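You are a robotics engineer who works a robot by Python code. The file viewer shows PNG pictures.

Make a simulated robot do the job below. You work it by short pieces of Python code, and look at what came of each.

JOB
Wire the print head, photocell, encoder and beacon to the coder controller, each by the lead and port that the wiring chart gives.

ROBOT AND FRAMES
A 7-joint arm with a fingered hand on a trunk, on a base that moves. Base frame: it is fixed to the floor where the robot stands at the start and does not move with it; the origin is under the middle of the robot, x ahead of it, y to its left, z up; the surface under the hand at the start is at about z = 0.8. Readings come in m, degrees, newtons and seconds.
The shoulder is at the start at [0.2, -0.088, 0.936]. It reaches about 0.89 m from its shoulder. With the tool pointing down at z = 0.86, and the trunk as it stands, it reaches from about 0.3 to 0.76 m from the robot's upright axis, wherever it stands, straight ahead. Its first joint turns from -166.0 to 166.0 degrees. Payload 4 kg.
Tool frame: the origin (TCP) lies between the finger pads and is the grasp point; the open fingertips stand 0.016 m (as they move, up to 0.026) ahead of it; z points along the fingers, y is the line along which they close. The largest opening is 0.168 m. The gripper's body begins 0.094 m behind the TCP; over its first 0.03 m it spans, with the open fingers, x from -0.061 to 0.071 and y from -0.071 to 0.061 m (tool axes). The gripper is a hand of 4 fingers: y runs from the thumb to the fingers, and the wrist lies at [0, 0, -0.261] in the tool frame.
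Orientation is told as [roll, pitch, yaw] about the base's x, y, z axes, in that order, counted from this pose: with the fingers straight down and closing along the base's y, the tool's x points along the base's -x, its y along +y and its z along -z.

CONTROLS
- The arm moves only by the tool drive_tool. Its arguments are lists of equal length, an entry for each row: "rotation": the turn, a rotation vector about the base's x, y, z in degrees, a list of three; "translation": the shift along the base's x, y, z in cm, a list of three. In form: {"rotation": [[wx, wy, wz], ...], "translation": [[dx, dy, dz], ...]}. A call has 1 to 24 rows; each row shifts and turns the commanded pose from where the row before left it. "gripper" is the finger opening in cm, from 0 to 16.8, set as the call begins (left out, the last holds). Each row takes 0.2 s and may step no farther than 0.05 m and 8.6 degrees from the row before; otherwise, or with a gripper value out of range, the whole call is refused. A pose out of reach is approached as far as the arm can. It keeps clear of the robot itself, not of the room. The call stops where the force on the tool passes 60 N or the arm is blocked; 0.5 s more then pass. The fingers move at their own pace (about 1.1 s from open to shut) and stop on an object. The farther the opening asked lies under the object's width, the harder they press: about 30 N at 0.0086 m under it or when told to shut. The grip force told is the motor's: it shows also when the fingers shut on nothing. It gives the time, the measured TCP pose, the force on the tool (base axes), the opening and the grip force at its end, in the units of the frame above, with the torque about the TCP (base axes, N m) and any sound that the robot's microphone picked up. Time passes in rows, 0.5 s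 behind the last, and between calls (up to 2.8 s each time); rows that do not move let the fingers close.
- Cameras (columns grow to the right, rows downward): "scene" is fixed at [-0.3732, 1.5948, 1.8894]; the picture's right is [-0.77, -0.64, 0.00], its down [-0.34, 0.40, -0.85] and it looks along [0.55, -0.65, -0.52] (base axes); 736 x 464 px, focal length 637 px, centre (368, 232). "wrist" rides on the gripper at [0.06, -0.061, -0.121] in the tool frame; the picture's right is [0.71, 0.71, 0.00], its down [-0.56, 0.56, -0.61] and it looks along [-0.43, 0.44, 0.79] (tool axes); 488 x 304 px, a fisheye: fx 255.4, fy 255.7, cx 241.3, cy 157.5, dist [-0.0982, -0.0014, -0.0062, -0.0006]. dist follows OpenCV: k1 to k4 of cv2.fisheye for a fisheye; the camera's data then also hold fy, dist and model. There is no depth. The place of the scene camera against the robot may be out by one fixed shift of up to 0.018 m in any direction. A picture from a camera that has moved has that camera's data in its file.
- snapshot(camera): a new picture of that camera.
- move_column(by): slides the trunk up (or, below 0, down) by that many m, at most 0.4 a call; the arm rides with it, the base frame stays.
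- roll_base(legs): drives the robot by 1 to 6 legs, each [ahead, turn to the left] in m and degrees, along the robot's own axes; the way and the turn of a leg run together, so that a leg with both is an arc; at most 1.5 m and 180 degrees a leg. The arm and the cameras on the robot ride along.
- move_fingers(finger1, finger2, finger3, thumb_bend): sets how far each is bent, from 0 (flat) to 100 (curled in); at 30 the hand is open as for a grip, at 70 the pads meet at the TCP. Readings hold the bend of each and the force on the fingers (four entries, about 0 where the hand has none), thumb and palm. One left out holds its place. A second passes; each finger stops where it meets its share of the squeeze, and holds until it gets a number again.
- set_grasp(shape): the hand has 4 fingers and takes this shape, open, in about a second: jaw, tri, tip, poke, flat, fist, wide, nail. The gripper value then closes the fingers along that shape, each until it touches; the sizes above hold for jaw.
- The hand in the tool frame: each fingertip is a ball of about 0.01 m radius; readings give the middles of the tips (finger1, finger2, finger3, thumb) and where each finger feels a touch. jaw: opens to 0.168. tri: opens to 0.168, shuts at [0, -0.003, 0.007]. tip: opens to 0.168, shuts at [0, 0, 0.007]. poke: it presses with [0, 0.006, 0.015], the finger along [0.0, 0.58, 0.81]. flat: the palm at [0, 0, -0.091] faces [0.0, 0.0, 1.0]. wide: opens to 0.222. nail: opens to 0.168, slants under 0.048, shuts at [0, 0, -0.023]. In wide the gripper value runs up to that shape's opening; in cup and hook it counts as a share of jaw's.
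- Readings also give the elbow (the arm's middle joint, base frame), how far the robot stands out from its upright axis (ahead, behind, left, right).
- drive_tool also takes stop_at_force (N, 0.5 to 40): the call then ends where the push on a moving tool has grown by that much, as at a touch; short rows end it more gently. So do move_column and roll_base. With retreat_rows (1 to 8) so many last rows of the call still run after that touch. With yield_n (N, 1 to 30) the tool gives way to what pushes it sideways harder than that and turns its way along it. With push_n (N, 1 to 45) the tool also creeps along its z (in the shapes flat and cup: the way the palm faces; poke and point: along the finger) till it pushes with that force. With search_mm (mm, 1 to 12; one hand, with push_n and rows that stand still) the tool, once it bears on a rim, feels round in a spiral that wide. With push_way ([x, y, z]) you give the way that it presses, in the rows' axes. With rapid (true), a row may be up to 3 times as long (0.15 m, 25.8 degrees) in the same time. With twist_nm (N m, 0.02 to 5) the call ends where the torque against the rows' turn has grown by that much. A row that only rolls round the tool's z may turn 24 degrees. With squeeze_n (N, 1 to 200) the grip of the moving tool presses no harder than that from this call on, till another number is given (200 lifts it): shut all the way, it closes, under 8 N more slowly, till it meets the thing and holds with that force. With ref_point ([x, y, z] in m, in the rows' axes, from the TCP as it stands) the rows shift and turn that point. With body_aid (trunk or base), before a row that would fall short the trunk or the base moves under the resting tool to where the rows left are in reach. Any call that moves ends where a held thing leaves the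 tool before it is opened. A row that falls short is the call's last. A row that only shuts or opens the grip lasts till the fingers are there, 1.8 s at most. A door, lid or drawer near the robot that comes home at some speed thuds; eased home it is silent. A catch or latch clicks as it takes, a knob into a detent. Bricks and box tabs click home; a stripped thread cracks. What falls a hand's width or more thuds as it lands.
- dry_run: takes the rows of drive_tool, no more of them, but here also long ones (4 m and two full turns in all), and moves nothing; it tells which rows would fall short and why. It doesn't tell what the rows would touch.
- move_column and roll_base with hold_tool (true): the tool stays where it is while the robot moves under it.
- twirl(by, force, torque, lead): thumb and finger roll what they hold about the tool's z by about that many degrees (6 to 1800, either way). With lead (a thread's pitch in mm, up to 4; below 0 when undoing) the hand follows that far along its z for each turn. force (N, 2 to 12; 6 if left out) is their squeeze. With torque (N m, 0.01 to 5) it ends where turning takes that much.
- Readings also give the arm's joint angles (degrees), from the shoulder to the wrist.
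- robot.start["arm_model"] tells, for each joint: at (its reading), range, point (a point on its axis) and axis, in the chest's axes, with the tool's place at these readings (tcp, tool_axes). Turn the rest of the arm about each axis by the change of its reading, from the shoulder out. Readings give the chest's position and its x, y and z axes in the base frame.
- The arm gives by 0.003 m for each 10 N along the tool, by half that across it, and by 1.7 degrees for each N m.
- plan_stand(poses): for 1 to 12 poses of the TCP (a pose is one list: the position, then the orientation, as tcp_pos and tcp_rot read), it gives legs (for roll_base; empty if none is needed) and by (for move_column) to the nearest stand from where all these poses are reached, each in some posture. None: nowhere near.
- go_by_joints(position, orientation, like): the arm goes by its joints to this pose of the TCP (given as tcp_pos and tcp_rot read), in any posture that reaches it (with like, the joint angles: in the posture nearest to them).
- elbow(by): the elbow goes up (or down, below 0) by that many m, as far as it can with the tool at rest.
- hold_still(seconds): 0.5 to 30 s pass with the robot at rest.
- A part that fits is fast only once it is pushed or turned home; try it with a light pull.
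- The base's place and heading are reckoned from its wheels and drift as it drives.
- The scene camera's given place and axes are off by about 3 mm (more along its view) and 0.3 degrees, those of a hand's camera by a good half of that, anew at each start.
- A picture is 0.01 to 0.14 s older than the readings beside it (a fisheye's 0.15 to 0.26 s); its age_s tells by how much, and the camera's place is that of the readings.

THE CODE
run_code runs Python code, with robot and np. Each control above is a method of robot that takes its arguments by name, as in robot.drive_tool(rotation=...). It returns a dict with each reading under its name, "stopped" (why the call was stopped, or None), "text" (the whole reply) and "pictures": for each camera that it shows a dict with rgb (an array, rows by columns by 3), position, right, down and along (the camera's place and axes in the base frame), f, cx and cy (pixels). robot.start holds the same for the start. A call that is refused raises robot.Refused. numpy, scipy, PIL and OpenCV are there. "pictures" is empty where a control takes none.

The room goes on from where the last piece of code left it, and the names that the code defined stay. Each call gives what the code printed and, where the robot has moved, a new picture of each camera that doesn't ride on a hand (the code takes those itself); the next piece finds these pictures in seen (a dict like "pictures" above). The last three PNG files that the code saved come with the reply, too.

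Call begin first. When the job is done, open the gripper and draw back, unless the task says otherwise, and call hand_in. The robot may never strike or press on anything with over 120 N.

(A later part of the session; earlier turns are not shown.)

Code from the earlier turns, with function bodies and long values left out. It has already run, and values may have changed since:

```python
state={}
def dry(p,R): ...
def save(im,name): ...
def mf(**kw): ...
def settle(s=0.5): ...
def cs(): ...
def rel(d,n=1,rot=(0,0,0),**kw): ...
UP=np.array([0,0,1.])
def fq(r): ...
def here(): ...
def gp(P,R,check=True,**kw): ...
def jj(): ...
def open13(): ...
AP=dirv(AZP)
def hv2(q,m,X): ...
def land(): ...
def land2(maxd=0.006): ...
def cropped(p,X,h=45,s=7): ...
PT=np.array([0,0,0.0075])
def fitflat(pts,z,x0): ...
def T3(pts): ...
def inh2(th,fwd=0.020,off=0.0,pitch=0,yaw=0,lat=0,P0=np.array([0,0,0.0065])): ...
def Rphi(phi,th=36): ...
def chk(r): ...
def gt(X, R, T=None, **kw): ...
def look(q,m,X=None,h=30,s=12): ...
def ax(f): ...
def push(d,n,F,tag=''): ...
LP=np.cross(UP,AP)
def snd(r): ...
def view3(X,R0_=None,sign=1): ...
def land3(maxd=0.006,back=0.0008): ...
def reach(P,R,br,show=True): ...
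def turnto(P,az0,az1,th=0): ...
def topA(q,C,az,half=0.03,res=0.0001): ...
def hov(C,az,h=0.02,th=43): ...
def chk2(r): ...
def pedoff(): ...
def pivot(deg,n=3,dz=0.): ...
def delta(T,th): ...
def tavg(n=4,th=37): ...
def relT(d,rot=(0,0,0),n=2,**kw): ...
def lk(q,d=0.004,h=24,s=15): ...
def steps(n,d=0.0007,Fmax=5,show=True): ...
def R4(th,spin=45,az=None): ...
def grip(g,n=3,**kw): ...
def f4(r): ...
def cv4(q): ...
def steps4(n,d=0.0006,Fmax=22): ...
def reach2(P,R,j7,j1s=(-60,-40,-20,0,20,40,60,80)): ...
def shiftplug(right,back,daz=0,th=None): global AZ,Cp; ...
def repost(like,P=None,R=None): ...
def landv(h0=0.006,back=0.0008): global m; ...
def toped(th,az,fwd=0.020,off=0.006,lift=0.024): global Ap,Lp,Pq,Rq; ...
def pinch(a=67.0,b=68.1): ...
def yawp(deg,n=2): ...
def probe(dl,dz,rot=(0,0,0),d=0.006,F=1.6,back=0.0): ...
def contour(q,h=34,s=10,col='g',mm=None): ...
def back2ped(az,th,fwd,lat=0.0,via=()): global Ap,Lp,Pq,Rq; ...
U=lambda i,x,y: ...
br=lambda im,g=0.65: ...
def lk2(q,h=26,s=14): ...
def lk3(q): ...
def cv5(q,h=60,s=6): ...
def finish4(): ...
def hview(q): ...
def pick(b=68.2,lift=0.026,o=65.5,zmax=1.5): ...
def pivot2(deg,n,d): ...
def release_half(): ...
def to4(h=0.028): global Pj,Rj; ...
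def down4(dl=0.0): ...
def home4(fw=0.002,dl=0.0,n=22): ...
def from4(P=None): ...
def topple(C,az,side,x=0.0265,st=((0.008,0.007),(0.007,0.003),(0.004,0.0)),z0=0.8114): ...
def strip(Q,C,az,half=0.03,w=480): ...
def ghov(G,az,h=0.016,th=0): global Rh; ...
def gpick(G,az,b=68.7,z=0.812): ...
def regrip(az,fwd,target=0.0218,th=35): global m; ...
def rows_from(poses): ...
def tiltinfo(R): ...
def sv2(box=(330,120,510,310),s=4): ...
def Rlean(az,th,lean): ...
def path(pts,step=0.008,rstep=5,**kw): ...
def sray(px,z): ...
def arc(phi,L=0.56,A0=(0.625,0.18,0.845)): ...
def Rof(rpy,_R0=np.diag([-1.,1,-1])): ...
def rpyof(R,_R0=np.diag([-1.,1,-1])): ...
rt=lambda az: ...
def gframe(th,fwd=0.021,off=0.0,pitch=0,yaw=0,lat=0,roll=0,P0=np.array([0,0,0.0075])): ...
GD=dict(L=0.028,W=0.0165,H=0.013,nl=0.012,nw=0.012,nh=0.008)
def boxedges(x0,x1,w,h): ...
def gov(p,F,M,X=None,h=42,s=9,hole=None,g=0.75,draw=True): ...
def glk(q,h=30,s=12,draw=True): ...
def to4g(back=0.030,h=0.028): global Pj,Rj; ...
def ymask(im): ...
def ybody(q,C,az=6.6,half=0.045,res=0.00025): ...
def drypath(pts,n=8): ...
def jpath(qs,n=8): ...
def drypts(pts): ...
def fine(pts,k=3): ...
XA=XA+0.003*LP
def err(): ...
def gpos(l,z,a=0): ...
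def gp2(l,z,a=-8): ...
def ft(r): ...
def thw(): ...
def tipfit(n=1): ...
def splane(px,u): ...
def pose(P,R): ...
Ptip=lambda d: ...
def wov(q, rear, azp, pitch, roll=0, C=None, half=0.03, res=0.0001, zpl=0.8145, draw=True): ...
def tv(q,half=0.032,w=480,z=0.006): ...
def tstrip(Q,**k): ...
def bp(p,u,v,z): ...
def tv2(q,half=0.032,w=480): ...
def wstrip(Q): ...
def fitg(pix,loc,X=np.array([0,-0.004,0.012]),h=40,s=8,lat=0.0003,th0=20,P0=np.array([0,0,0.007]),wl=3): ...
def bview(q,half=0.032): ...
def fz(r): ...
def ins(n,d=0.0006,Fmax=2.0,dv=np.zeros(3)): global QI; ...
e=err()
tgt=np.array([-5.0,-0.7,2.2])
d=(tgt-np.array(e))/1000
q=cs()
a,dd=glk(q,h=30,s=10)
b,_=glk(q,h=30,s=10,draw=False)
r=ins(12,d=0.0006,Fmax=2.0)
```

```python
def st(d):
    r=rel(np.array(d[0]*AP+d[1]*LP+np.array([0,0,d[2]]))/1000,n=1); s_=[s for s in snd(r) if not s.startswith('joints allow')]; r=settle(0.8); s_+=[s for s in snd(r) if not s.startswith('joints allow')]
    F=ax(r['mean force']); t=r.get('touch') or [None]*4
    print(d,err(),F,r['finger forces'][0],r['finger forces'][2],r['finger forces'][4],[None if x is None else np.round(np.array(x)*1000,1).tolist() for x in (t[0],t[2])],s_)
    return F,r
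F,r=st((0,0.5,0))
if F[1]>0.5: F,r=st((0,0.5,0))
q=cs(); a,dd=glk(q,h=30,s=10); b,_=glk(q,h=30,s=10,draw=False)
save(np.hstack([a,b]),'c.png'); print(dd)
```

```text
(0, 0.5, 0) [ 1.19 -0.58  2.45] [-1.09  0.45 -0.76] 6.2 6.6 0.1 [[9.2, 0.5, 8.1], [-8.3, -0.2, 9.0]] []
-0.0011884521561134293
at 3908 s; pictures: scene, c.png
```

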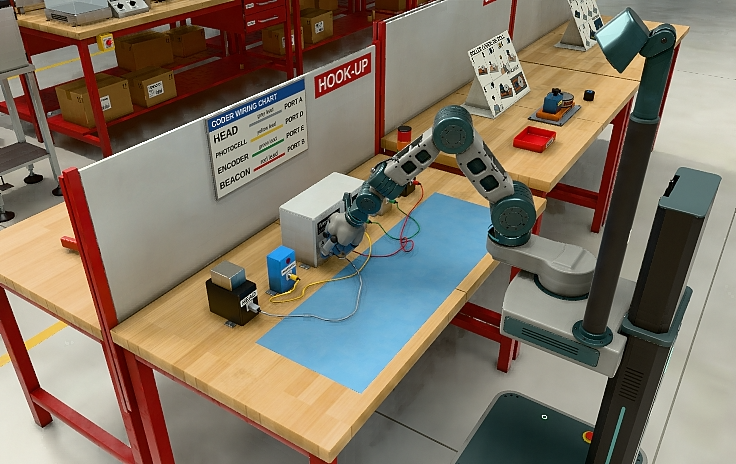

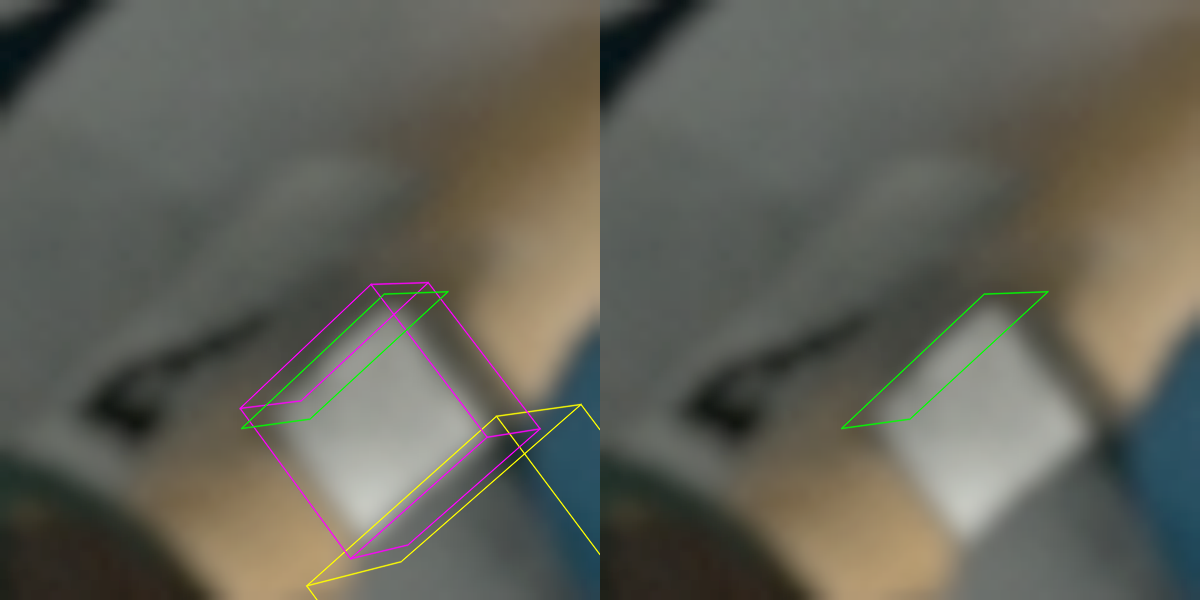

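```python
def guided(n,Fmax=4.0,F=None):
    for i in range(n):
        dl=0;dz=0
        if F is not None:
            if abs(F[1])>0.4: dl=float(np.clip(F[1]*0.4,-0.4,0.4))
            if abs(F[2]+0.3)>0.5: dz=float(np.clip((F[2]+0.3)*0.3,-0.4,0.4))
        F,r=st((0.5,round(dl,2),round(dz,2)))
        if abs(F[0])>Fmax or min(r['finger forces'][0],r['finger forces'][2])<3.5: break
    q=cs(); a,dd=glk(q,h=30,s=10); b,_=glk(q,h=30,s=10,draw=False)
    save(np.hstack([a,b]),'c.png'); return F
F=guided(8,Fmax=3.5,F=F)
```

```text
(0.5, 0.18, 0) [2.85 1.43 1.85] [-2.13 -0.71 -0.37] 6.7 6.3 0.1 [[9.5, 0.4, 9.3], [-7.7, 0.7, 8.4]] []
(0.5, -0.28, 0) [2.9  1.02 1.85] [-2.06  0.07 -0.54] 6.4 6.8 0.0 [[8.2, -0.3, 7.6], [-8.2, -0.3, 8.5]] []
(0.5, 0, 0) [ 3.84 -1.11  1.95] [-2.94  0.57 -0.62] 6.4 6.9 0.0 [[9.4, 0.0, 7.0], [-7.8, 0.0, 9.2]] []
(0.5, 0.23, 0) [ 3.89 -0.72  2.05] [-2.87  0.32 -0.44] 6.6 6.5 0.1 [[9.1, -0.2, 8.4], [-8.3, 0.5, 9.0]] []
(0.5, 0, 0) [ 4.26 -0.82  2.  ] [-3.57  0.19 -0.67] 6.6 6.6 0.0 [[8.8, -0.1, 8.1], [-8.1, 0.7, 9.8]] []
at 3913 s; pictures: scene, c.png
```

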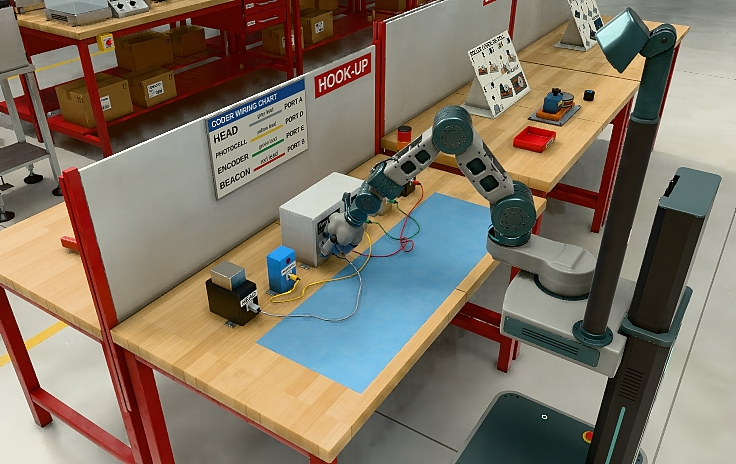

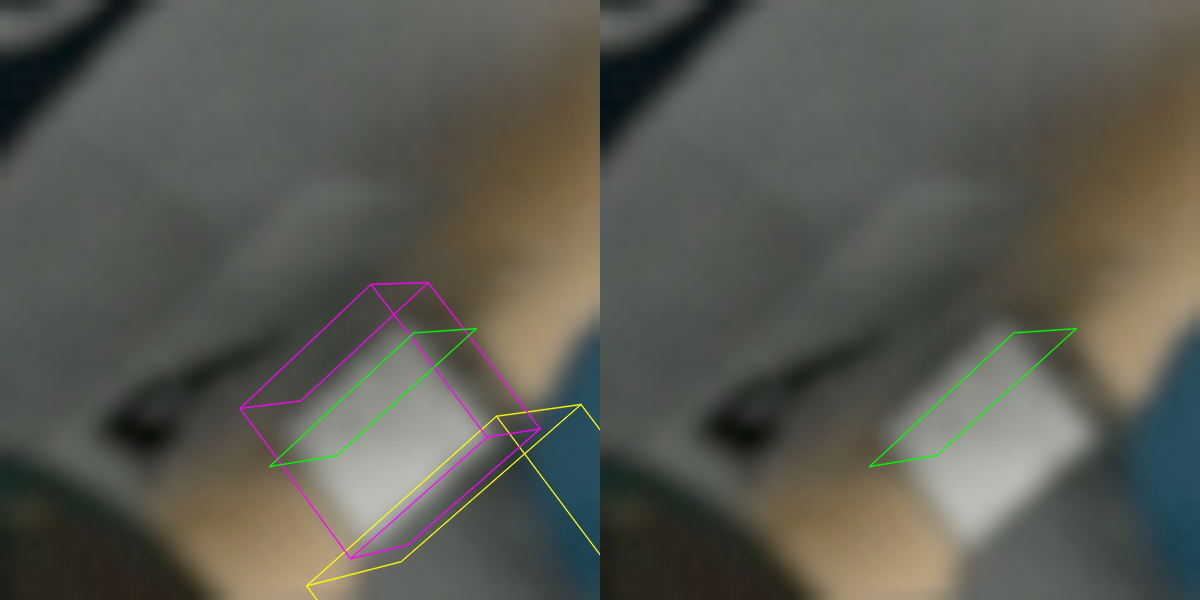

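```python
F=guided(5,Fmax=4.9,F=F)
```

```text
(0.5, 0, 0) [ 4.44 -0.23  0.9 ] [-4.76 -0.17 -0.14] 6.7 6.7 0.0 [[8.7, 0.2, 8.7], [-7.9, 0.0, 9.1]] []
(0.5, 0, 0) [ 4.44 -0.23  0.9 ] [-4.48 -0.06 -0.4 ] 6.9 6.7 0.1 [[7.8, -0.8, 7.7], [-8.1, 0.3, 9.0]] []
(0.5, 0, 0) [ 4.71 -0.33  0.71] [-5.43 -0.29 -0.67] 6.9 6.6 0.0 [[9.2, 0.1, 8.3], [-8.0, 0.6, 9.3]] []
at 3917 s; pictures: scene, c.png
```

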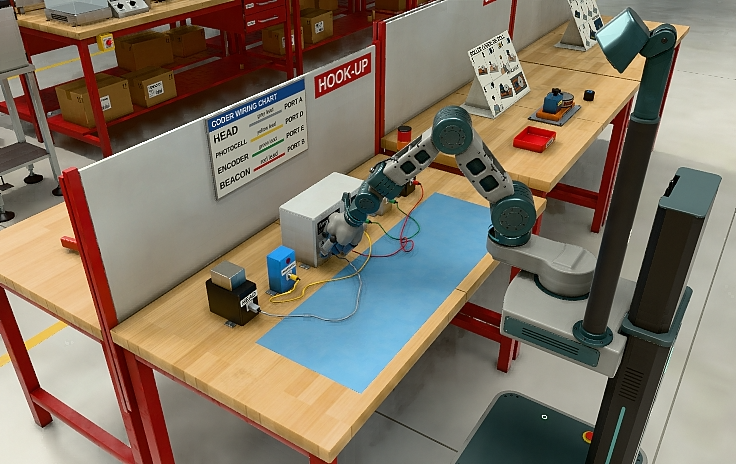

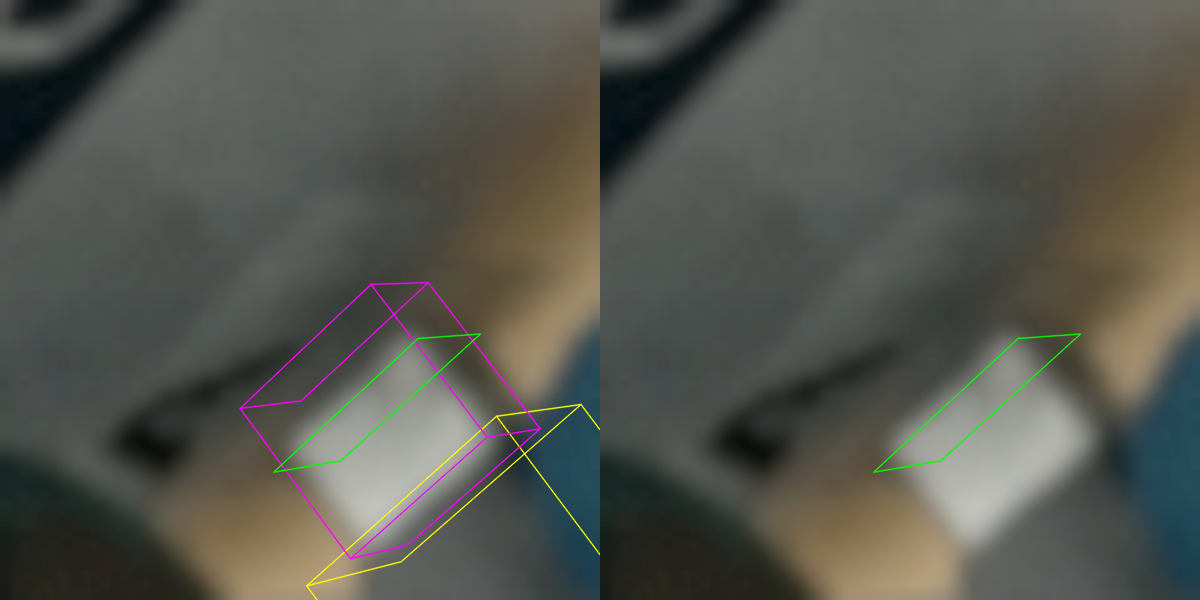

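```python
for d in [(0,0,-0.4),(0,0,0.8),(0,0,-0.4),(0,-0.3,0),(0,0.6,0),(0,-0.3,0)]:
    F,r=st(d)
    if abs(F[0])>6.2 or min(r['finger forces'][0],r['finger forces'][2])<4: break
q=cs(); a,dd=glk(q,h=30,s=10); b,_=glk(q,h=30,s=10,draw=False)
save(np.hstack([a,b]),'c.png'); print(GD)
```

```text
(0, 0, -0.4) [ 4.71 -0.33  0.71] [-5.25 -0.27 -0.11] 6.9 6.8 0.0 [[8.7, 0.2, 8.5], [-7.9, -0.1, 8.8]] []
(0, 0, 0.8) [ 4.71 -0.33  0.71] [-5.58 -0.1  -0.13] 6.9 6.8 0.0 [[9.2, 0.2, 7.8], [-8.6, 0.2, 9.3]] []
(0, 0, -0.4) [ 4.71 -0.33  0.71] [-5.27 -0.21 -0.07] 6.9 6.9 0.1 [[8.9, 0.0, 7.9], [-7.7, 0.2, 8.5]] []
(0, -0.3, 0) [ 4.71 -0.33  0.71] [-5.38 -0.17 -0.45] 6.9 6.7 0.0 [[9.1, 0.6, 8.6], [-8.1, 0.3, 9.0]] []
(0, 0.6, 0) [ 4.71 -0.33  0.71] [-5.44 -0.29 -0.56] 6.9 6.7 0.1 [[9.1, -0.1, 8.2], [-7.8, -0.6, 9.3]] []
(0, -0.3, 0) [ 4.71 -0.33  0.71] [-5.39  0.01 -0.27] 7.0 6.6 0.0 [[8.5, -0.2, 8.0], [-7.5, 0.0, 9.0]] []
{'L': 0.028, 'W': 0.0165, 'H': 0.013, 'nl': 0.012, 'nw': 0.012, 'nh': 0.008}
at 3924 s; pictures: scene, c.png
```

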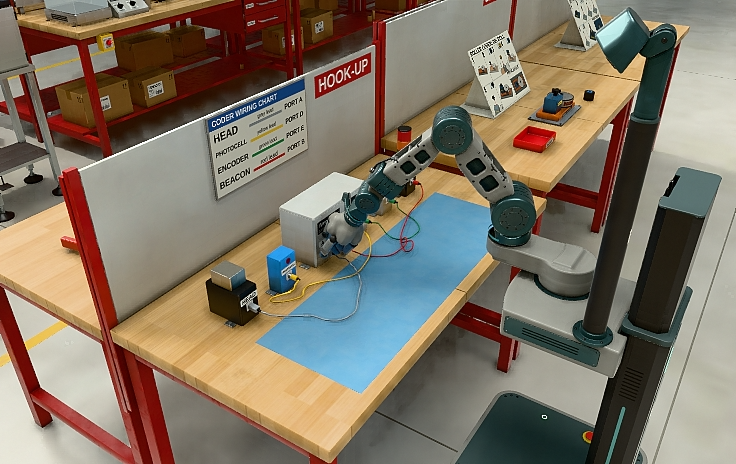

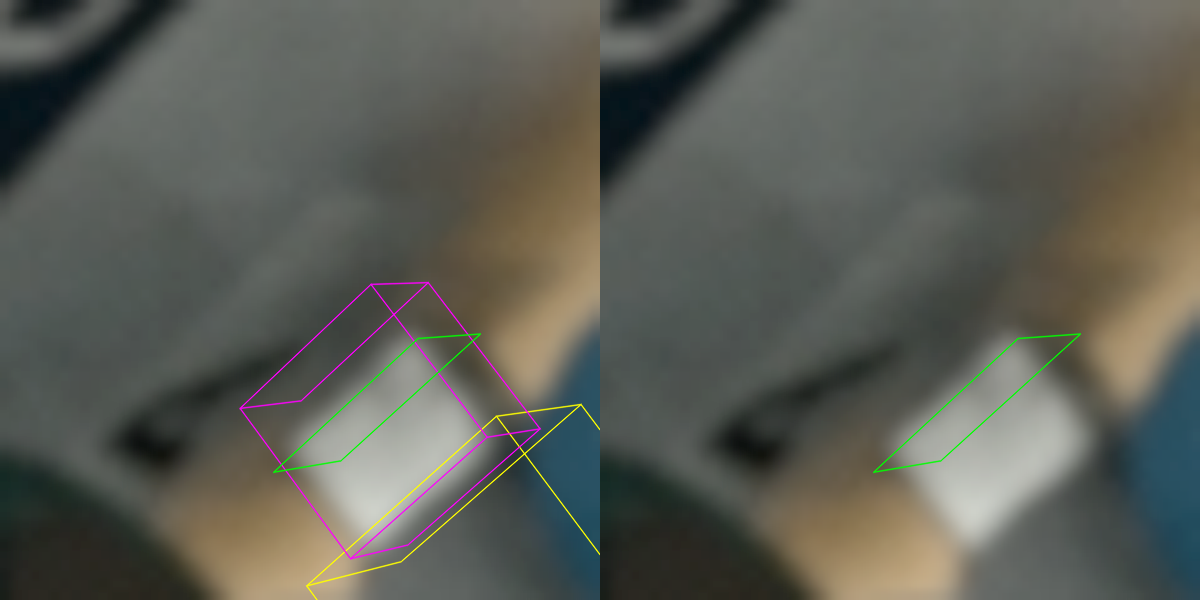

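```python
qprev=cs()
for i in range(3):
    F,r=st((0.4,0,0))
    if abs(F[0])>5.9 or min(r['finger forces'][0],r['finger forces'][2])<5: break
q=cs(); a,dd=glk(qprev,h=30,s=10,draw=False); b,_=glk(q,h=30,s=10,draw=False)
save(np.hstack([a,b]),'c.png')
```

```text
(0.4, 0, 0) [ 4.71 -0.33  0.71] [-5.13 -0.1  -0.3 ] 6.9 6.7 0.1 [[8.3, 0.1, 8.2], [-7.8, 0.0, 8.8]] []
(0.4, 0, 0) [ 4.71 -0.33  0.71] [-5.12 -0.04  0.05] 7.0 6.7 0.0 [[9.4, -0.5, 8.2], [-7.5, -0.9, 9.4]] []
(0.4, 0, 0) [ 6.5  -0.74  1.6 ] [-3.84  0.41 -0.22] 6.4 7.1 0.1 [[8.5, 0.4, 8.1], [-7.5, 0.4, 8.7]] []
at 3927 s; pictures: scene, c.png
```

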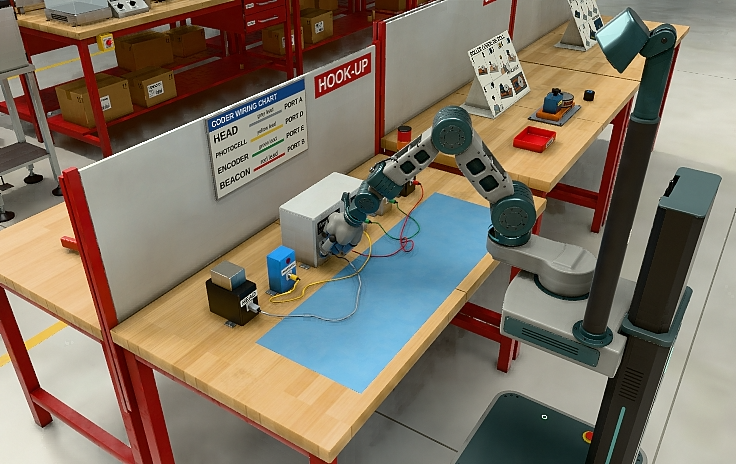

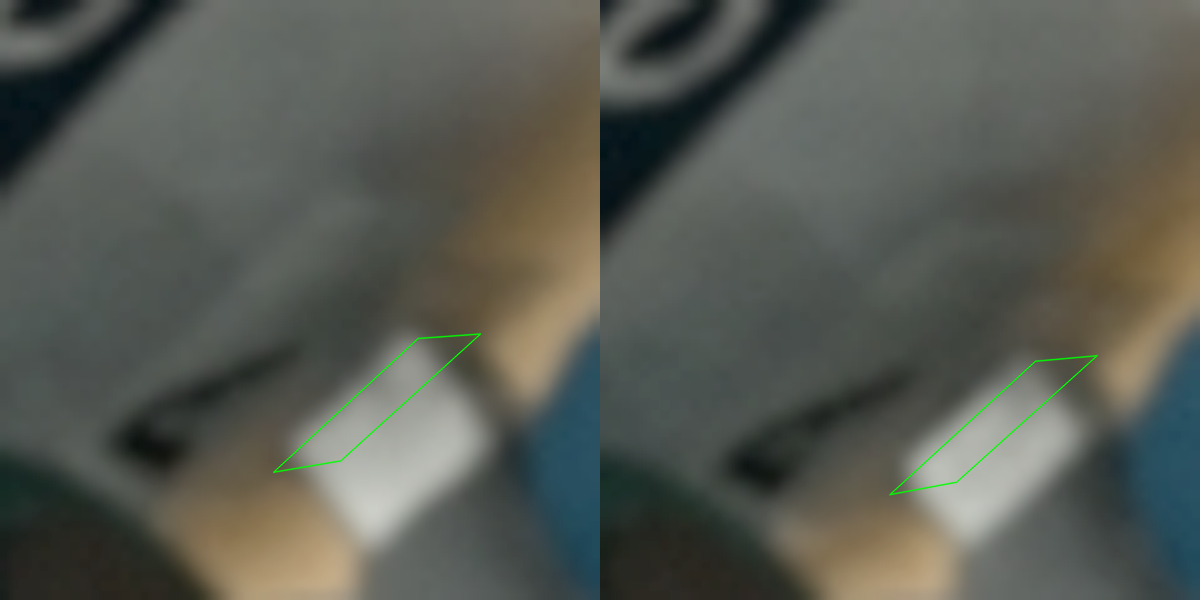

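```python
qprev=cs()
for i in range(4):
    F,r=st((0.45,0,0))
    if abs(F[0])>5.6 or min(r['finger forces'][0],r['finger forces'][2])<5 or r['finger forces'][4]>0.6: break
q=cs(); a,dd=glk(qprev,h=30,s=10,draw=False); b,_=glk(q,h=30,s=10,draw=False)
save(np.hstack([a,b]),'c.png')
```

```text
(0.45, 0, 0) [ 6.5  -0.74  1.6 ] [-3.75  0.43 -0.03] 6.5 7.1 0.1 [[8.8, 0.3, 7.2], [-7.9, 0.2, 9.4]] []
(0.45, 0, 0) [ 6.79 -0.68  1.45] [-5.03  0.22  0.17] 6.7 7.0 0.1 [[8.9, -0.3, 8.1], [-7.8, 0.4, 8.7]] []
(0.45, 0, 0) [ 6.79 -0.68  1.45] [-5.02 -0.04  0.04] 6.8 7.0 0.1 [[9.1, 0.0, 8.5], [-8.0, 0.9, 8.7]] []
(0.45, 0, 0) [ 6.9  -0.59  1.45] [-5.47  0.01  0.46] 6.9 7.0 0.0 [[9.7, 0.0, 8.3], [-8.1, 0.0, 9.0]] []
at 3932 s; pictures: scene, c.png
```

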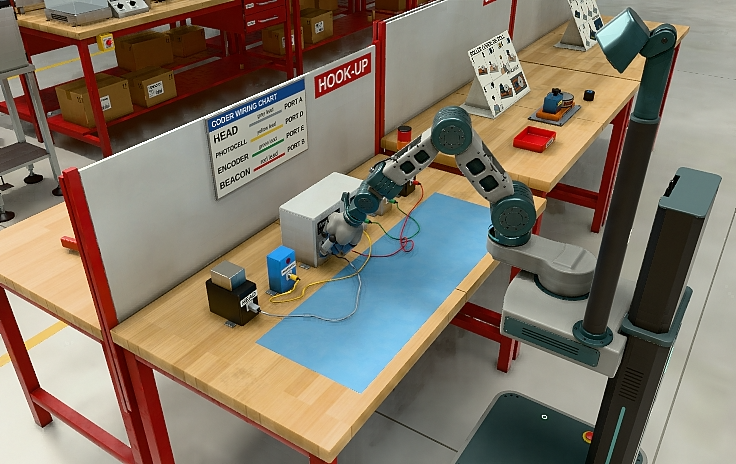

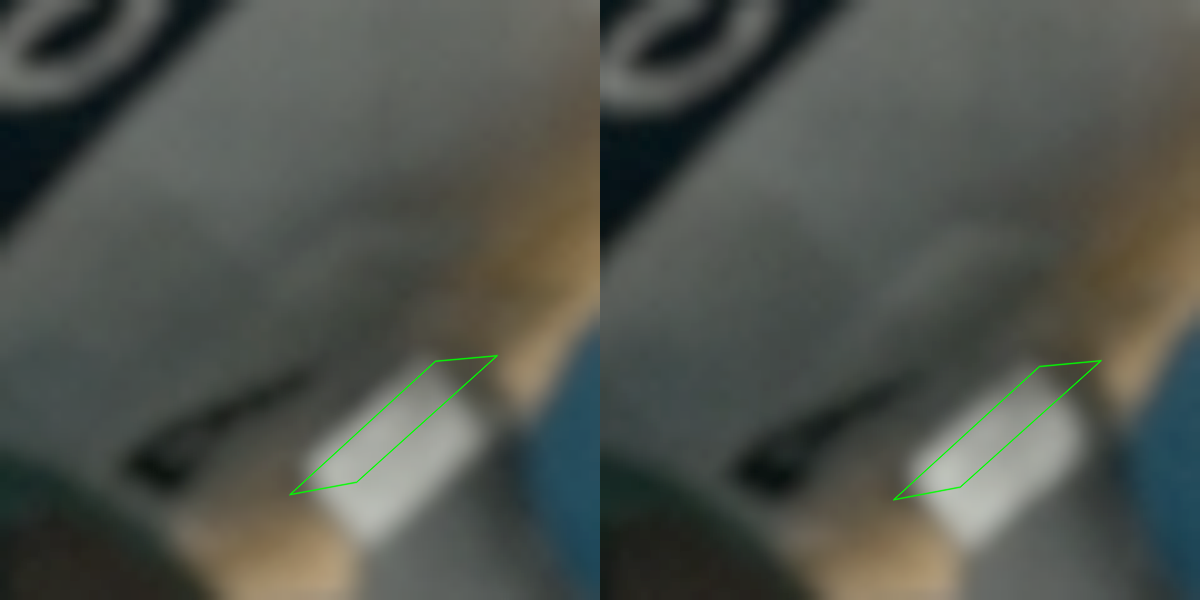

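```python
for i in range(10):
    F,r=st((-0.5,0,0))
    if F[0]>-1.0: break
q=cs(); b,_=glk(q,h=30,s=10,draw=False)
save(b,'c.png')
```

```text
(-0.5, 0, 0) [ 7.   -0.6   1.45] [-5.37  0.19  0.16] 6.9 7.0 0.1 [[9.0, 0.2, 8.0], [-7.3, 0.4, 8.6]] []
(-0.5, 0, 0) [6.54 0.56 2.15] [-3.54  0.47 -0.53] 6.5 7.0 0.0 [[8.3, 0.5, 7.9], [-8.0, -0.3, 8.9]] []
(-0.5, 0, 0) [6.56 0.66 2.15] [-3.09  0.01 -0.06] 6.7 6.8 0.0 [[8.6, 0.6, 8.4], [-7.4, 0.3, 9.3]] []
(-0.5, 0, 0) [6.37 0.67 2.2 ] [-1.34  0.05 -0.22] 6.7 6.6 0.1 [[9.1, 0.2, 7.4], [-8.4, 0.7, 8.4]] []
(-0.5, 0, 0) [6.29 0.78 2.2 ] [-1.22 -0.22 -0.23] 6.8 6.6 0.1 [[9.2, 0.0, 8.3], [-8.2, -0.6, 9.0]] []
(-0.5, 0, 0) [6.29 0.78 2.1 ] [-0.71 -0.2  -0.01] 6.7 6.5 0.0 [[8.9, 0.1, 7.9], [-7.2, -0.5, 8.7]] []
at 3939 s; pictures: scene, c.png
```

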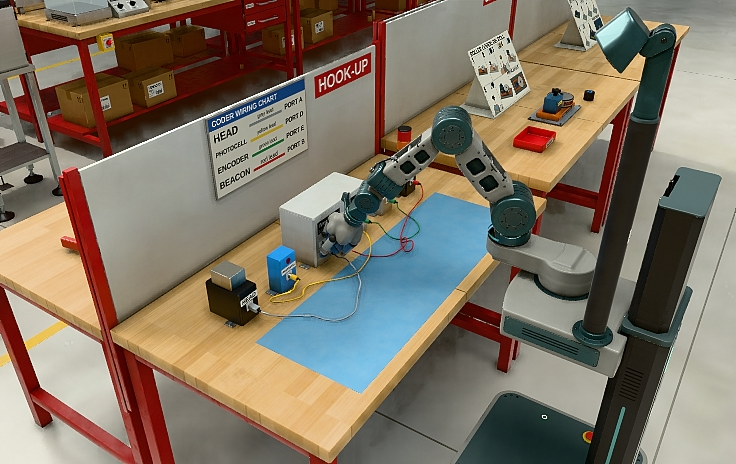

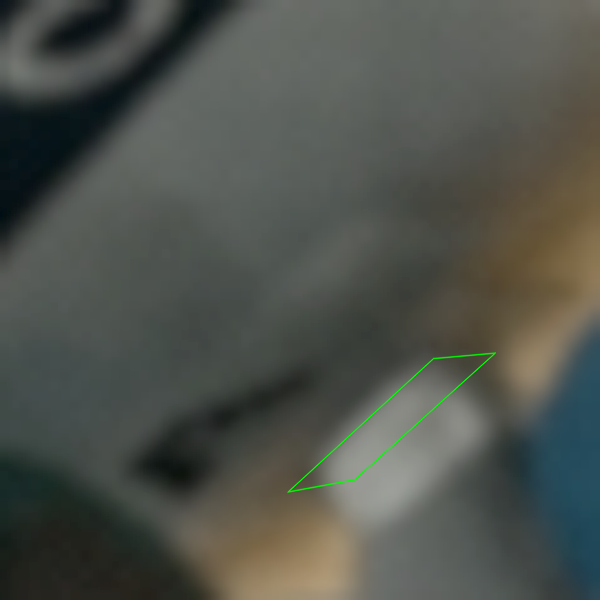

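```python
r=mf(finger1=66,finger3=66); fq(r)
r=mf(finger1=62,finger3=62); fq(r); r=settle(); fq(r)
q=cs(); b,_=glk(q,h=45,s=8,draw=True); b2,_=glk(q,h=45,s=8,draw=False)
save(np.hstack([b,b2]),'c.png')
```

```text
t=3939.8 f1=(18.0,7.1) f3=(-18.1,7.0) F=0.1,0.0 oth=0.1,0.0 grip=0.1 ext=[0.0, -0.6, 0.5] touch=None,None 
t=3940.7 f1=(25.6,7.4) f3=(-26.2,7.7) F=0.1,0.0 oth=0.1,0.1 grip=0.2 ext=[0.7, 0.6, 0.8] touch=None,None 
t=3941.2 f1=(25.6,7.4) f3=(-26.2,7.7) F=0.0,0.0 oth=0.1,0.1 grip=0.0 ext=[0.6, -0.2, 0.1] touch=None,None
at 3941 s; pictures: scene, c.png
```

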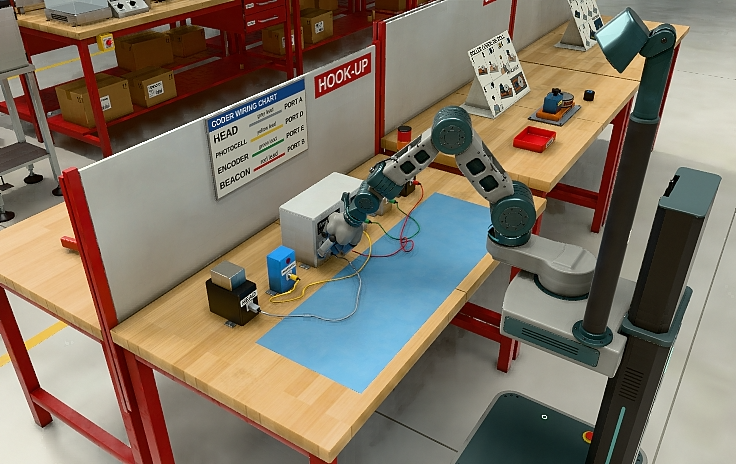

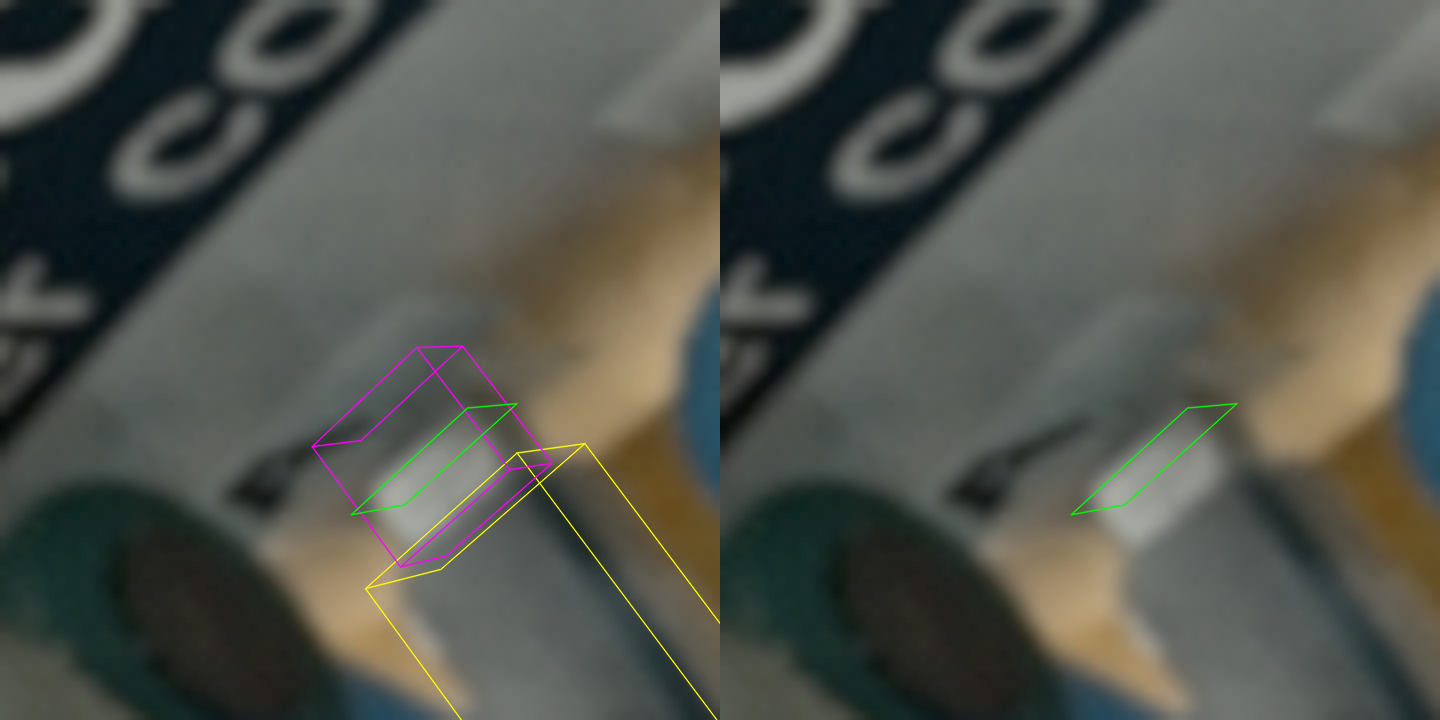

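```python
r=rel([0,0,0.012]-0.003*AP,n=2); r=rel([0,0,0.04]-0.025*AP,n=3); settle(); qb=cs()
XH=XA+np.array([0,0,0.0005])-0.0007*LP; XB=XH.copy()
gp(XH-0.125*AP+[0,0,0.12],state['R'],step=0.03); settle(); qc=cs()
save(np.hstack([br(qb['rgb'],0.8),br(qc['rgb'],0.8)]),'c.png'); jj()
print(PT)
```

```text
J [-4.3, -32.3, -3.3, 131.1, 20.3, 23.1, -156.7] elbow [0.2637, 0.2975, 1.3385] pinchB [0.6552 0.3945 0.9692]
[0.     0.     0.0075]
at 3945 s; pictures: scene, c.png
```

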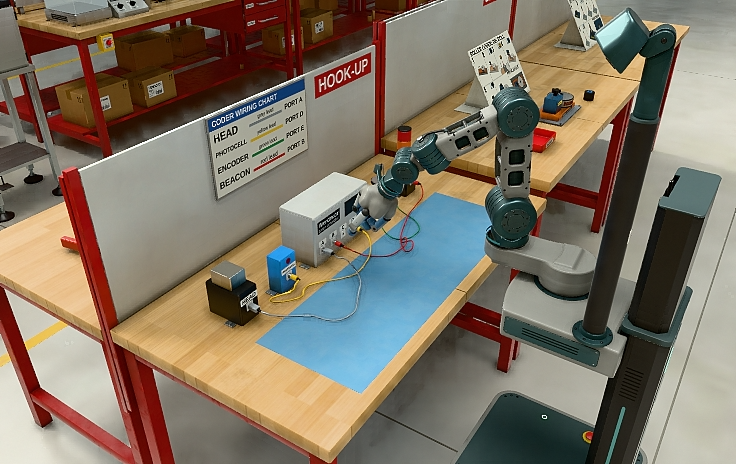

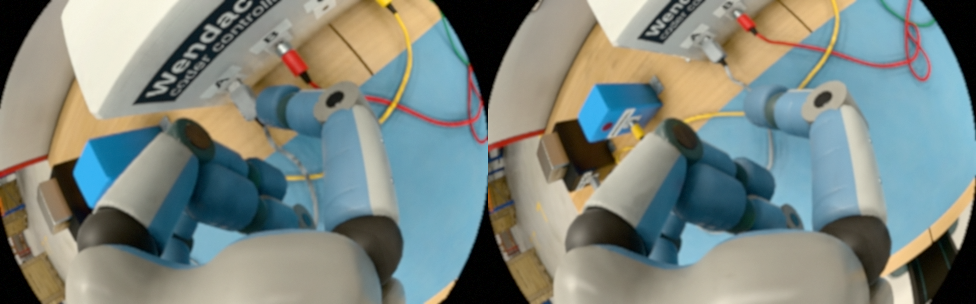

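```python
open13(); r=grip(3.8); f4(r)
Pj=XH-0.029*AP
for sp in (-45,45,135,-135):
    Rj=R4(75,sp)
    P=Pj-0.05*AP+[0,0,0.10]
    print(sp, dry(P-Rj@PT,Rj)[:300].replace('\n',' | '))
print(np.round(state['R'],2), np.round(R4(75,-45),2))
```

```text
t 3954.3 w 0.0367 g 0.1 F [0.0, 0.1, 0.0, 0.1, 0.1, 0.0] ext [0.04 0.07 0.18] tips [[28, 0, 7], [0, 29, 7], [-29, 0, 7], [0, -28, 7]] touch [] 
-45 every row is in reach | fingertips at the last pose, as now bent (base frame): [[0.658, 0.456, 0.968], [0.648, 0.454, 0.929], [0.643, 0.495, 0.93], [0.653, 0.495, 0.969]]
45 every row is in reach | fingertips at the last pose, as now bent (base frame): [[0.648, 0.455, 0.93], [0.643, 0.495, 0.93], [0.653, 0.496, 0.969], [0.658, 0.456, 0.968]]
135 every row is in reach | fingertips at the last pose, as now bent (base frame): [[0.642, 0.494, 0.929], [0.653, 0.496, 0.968], [0.657, 0.455, 0.968], [0.647, 0.455, 0.929]]
-135 would fall short: row 4, 5, 6, 7, 8, 9, 10, 11, 12, 13, 14, 15, 16, 17, 18 (row 4: joint 7 at its end (1 is at the shoulder); short by 0.002 m and 5.0 degrees; another posture of the arm reaches the last pose; with body_aid the robot looks for a place from which the rows are in reach) | fingertips at 
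[[ 0.13 -0.83  0.54]
 [-0.99 -0.11  0.07]
 [-0.   -0.54 -0.84]] [[ 0.27 -0.09  0.96]
 [-0.68 -0.72  0.12]
 [ 0.68 -0.68 -0.26]]
at 3954 s; pictures: scene
```

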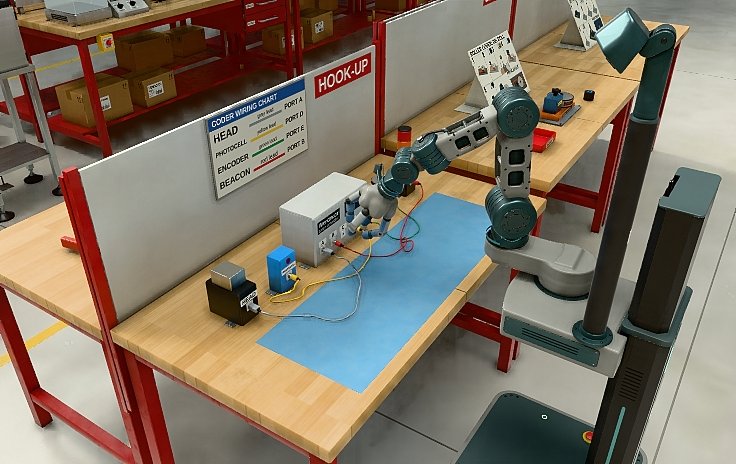

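```python
Rj=R4(75,-45)
gp(Pj-0.05*AP+[0,0,0.10],Rj,rstep=7); jj()
for P in (Pj+[0,0,0.055],Pj,Pj+0.012*AP):
    print(dry(P-Rj@PT,Rj)[:200])
settle(); q=cs(); save(br(q['rgb'],0.8),'c.png')
```

```text
J [11.0, -76.2, 41.9, 138.8, 73.9, -24.6, -141.3] elbow [0.3155, 0.432, 1.253] pinchB [0.702  0.397  0.9495]
every row is in reach
fingertips at the last pose, as now bent (base frame): [[0.707, 0.462, 0.923], [0.696, 0.46, 0.884], [0.691, 0.501, 0.884], [0.702, 0.501, 0.923]]
every row is in reach
fingertips at the last pose, as now bent (base frame): [[0.707, 0.462, 0.868], [0.696, 0.46, 0.829], [0.691, 0.501, 0.829], [0.702, 0.501, 0.868]]
every row is in reach
fingertips at the last pose, as now bent (base frame): [[0.719, 0.463, 0.868], [0.708, 0.461, 0.829], [0.703, 0.502, 0.829], [0.714, 0.503, 0.868]]
at 3957 s; pictures: scene, c.png
```

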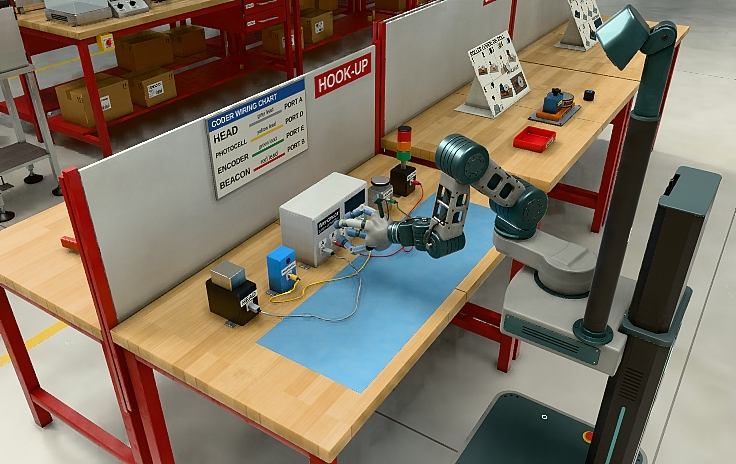

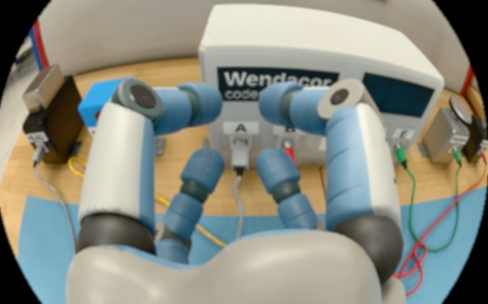

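```python
gp(Pj+[0,0,0.055],Rj,step=0.015); r=gp(Pj+[0,0,0.028],Rj,step=0.008,stop_at_force=3); r=settle(); f4(r); jj(); q=cs()
print(ax((here()-Pj)*1000))
# overlay the expected plug
Fw=XH-0.005*AP; Mw=np.array([AP,LP,UP]).T
im=gov(q,Fw,Mw,h=50,s=8)
save(np.hstack([im,gov(q,Fw,Mw,h=50,s=8,draw=False)]),'c.png'); save(br(q['rgb'],0.8),'d.png')
```

```text
t 3960.6 w 0.0364 g 0.1 F [0.0, 0.1, 0.0, 0.1, 0.0, 0.0] ext [-0.01 -0.21 -0.14] tips [[28, 0, 7], [0, 29, 7], [-29, 0, 7], [0, -28, 7]] touch [] 
J [11.4, -66.8, 57.2, 123.2, 72.1, -33.6, -144.7] elbow [0.3642, 0.4525, 1.1846] pinchB [0.7513 0.3973 0.8789]
[ 0.35  0.26 29.66]
at 3961 s; pictures: scene, c.png, d.png
```

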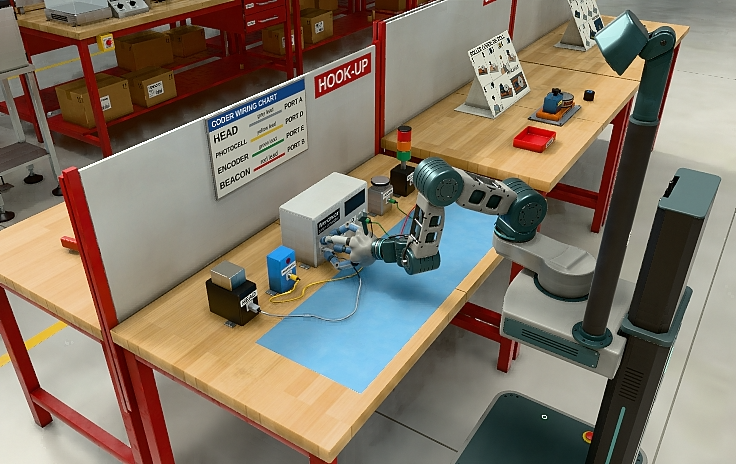

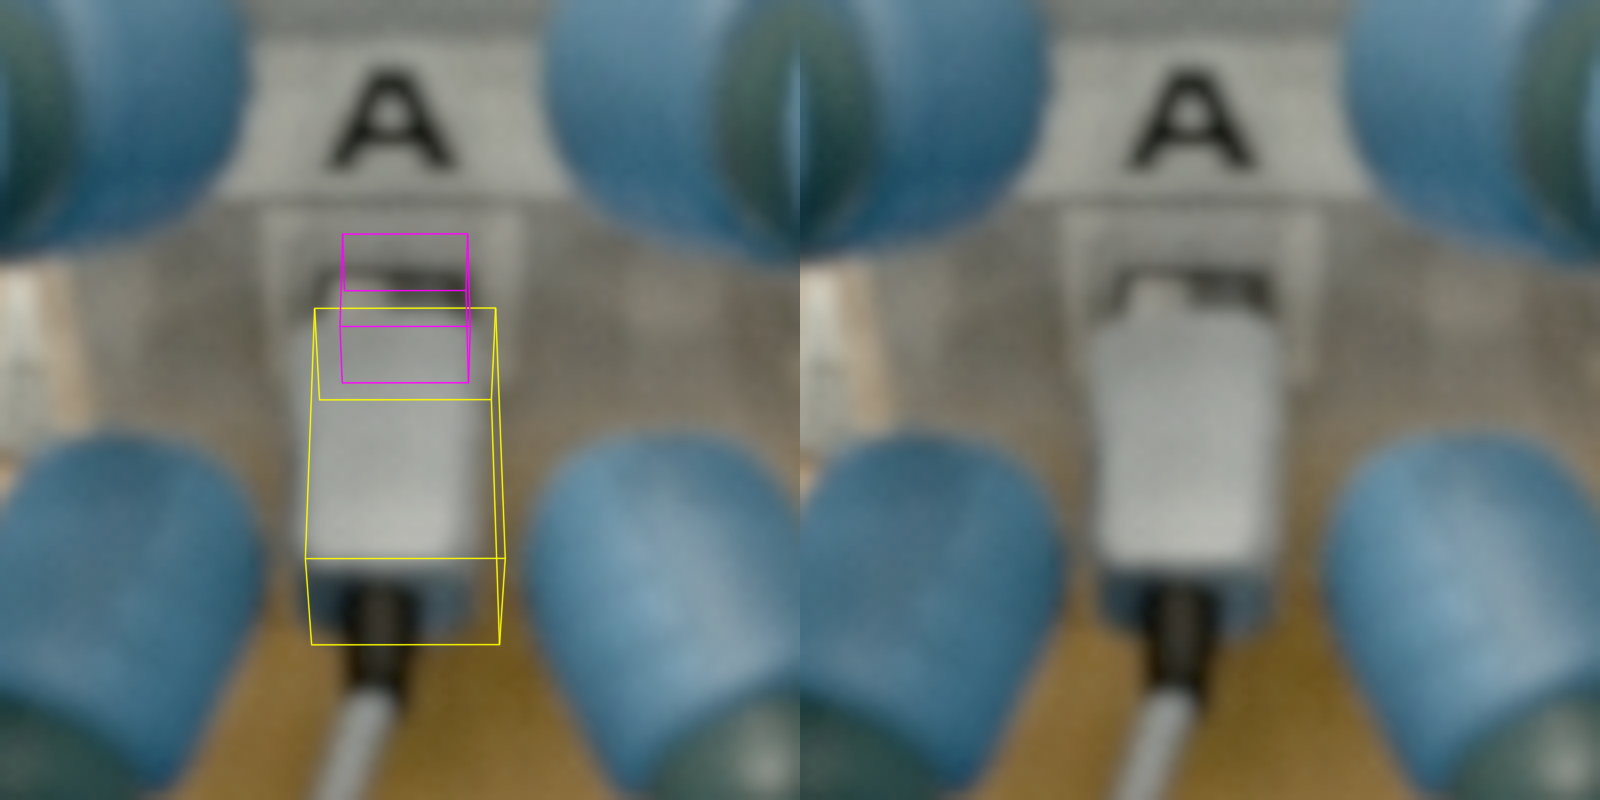

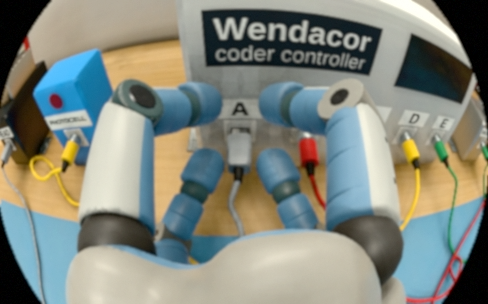

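```python
down4(0.7)
```

```text
t 3962.7 w 0.0364 g 0.0 F [0.0, 0.0, 0.0, 0.0, 0.0, 0.1] ext [0.07 0.6  0.1 ] tips [[28, 0, 7], [0, 29, 7], [-29, 0, 7], [0, -28, 7]] touch [] 
t 3964.3 w 0.0364 g 0.1 F [0.0, 0.0, 0.0, 0.0, 0.0, 0.0] ext [ 0.42  0.15 -0.5 ] tips [[28, 0, 7], [0, 29, 7], [-29, 0, 7], [0, -28, 7]] touch [] 
[-0.02  1.31  0.06]
J [11.9, -67.6, 62.8, 119.4, 73.3, -33.8, -142.5] elbow [0.3658, 0.4598, 1.1551] pinchB [0.7509 0.3983 0.8493]
at 3965 s; pictures: scene, c.png
```

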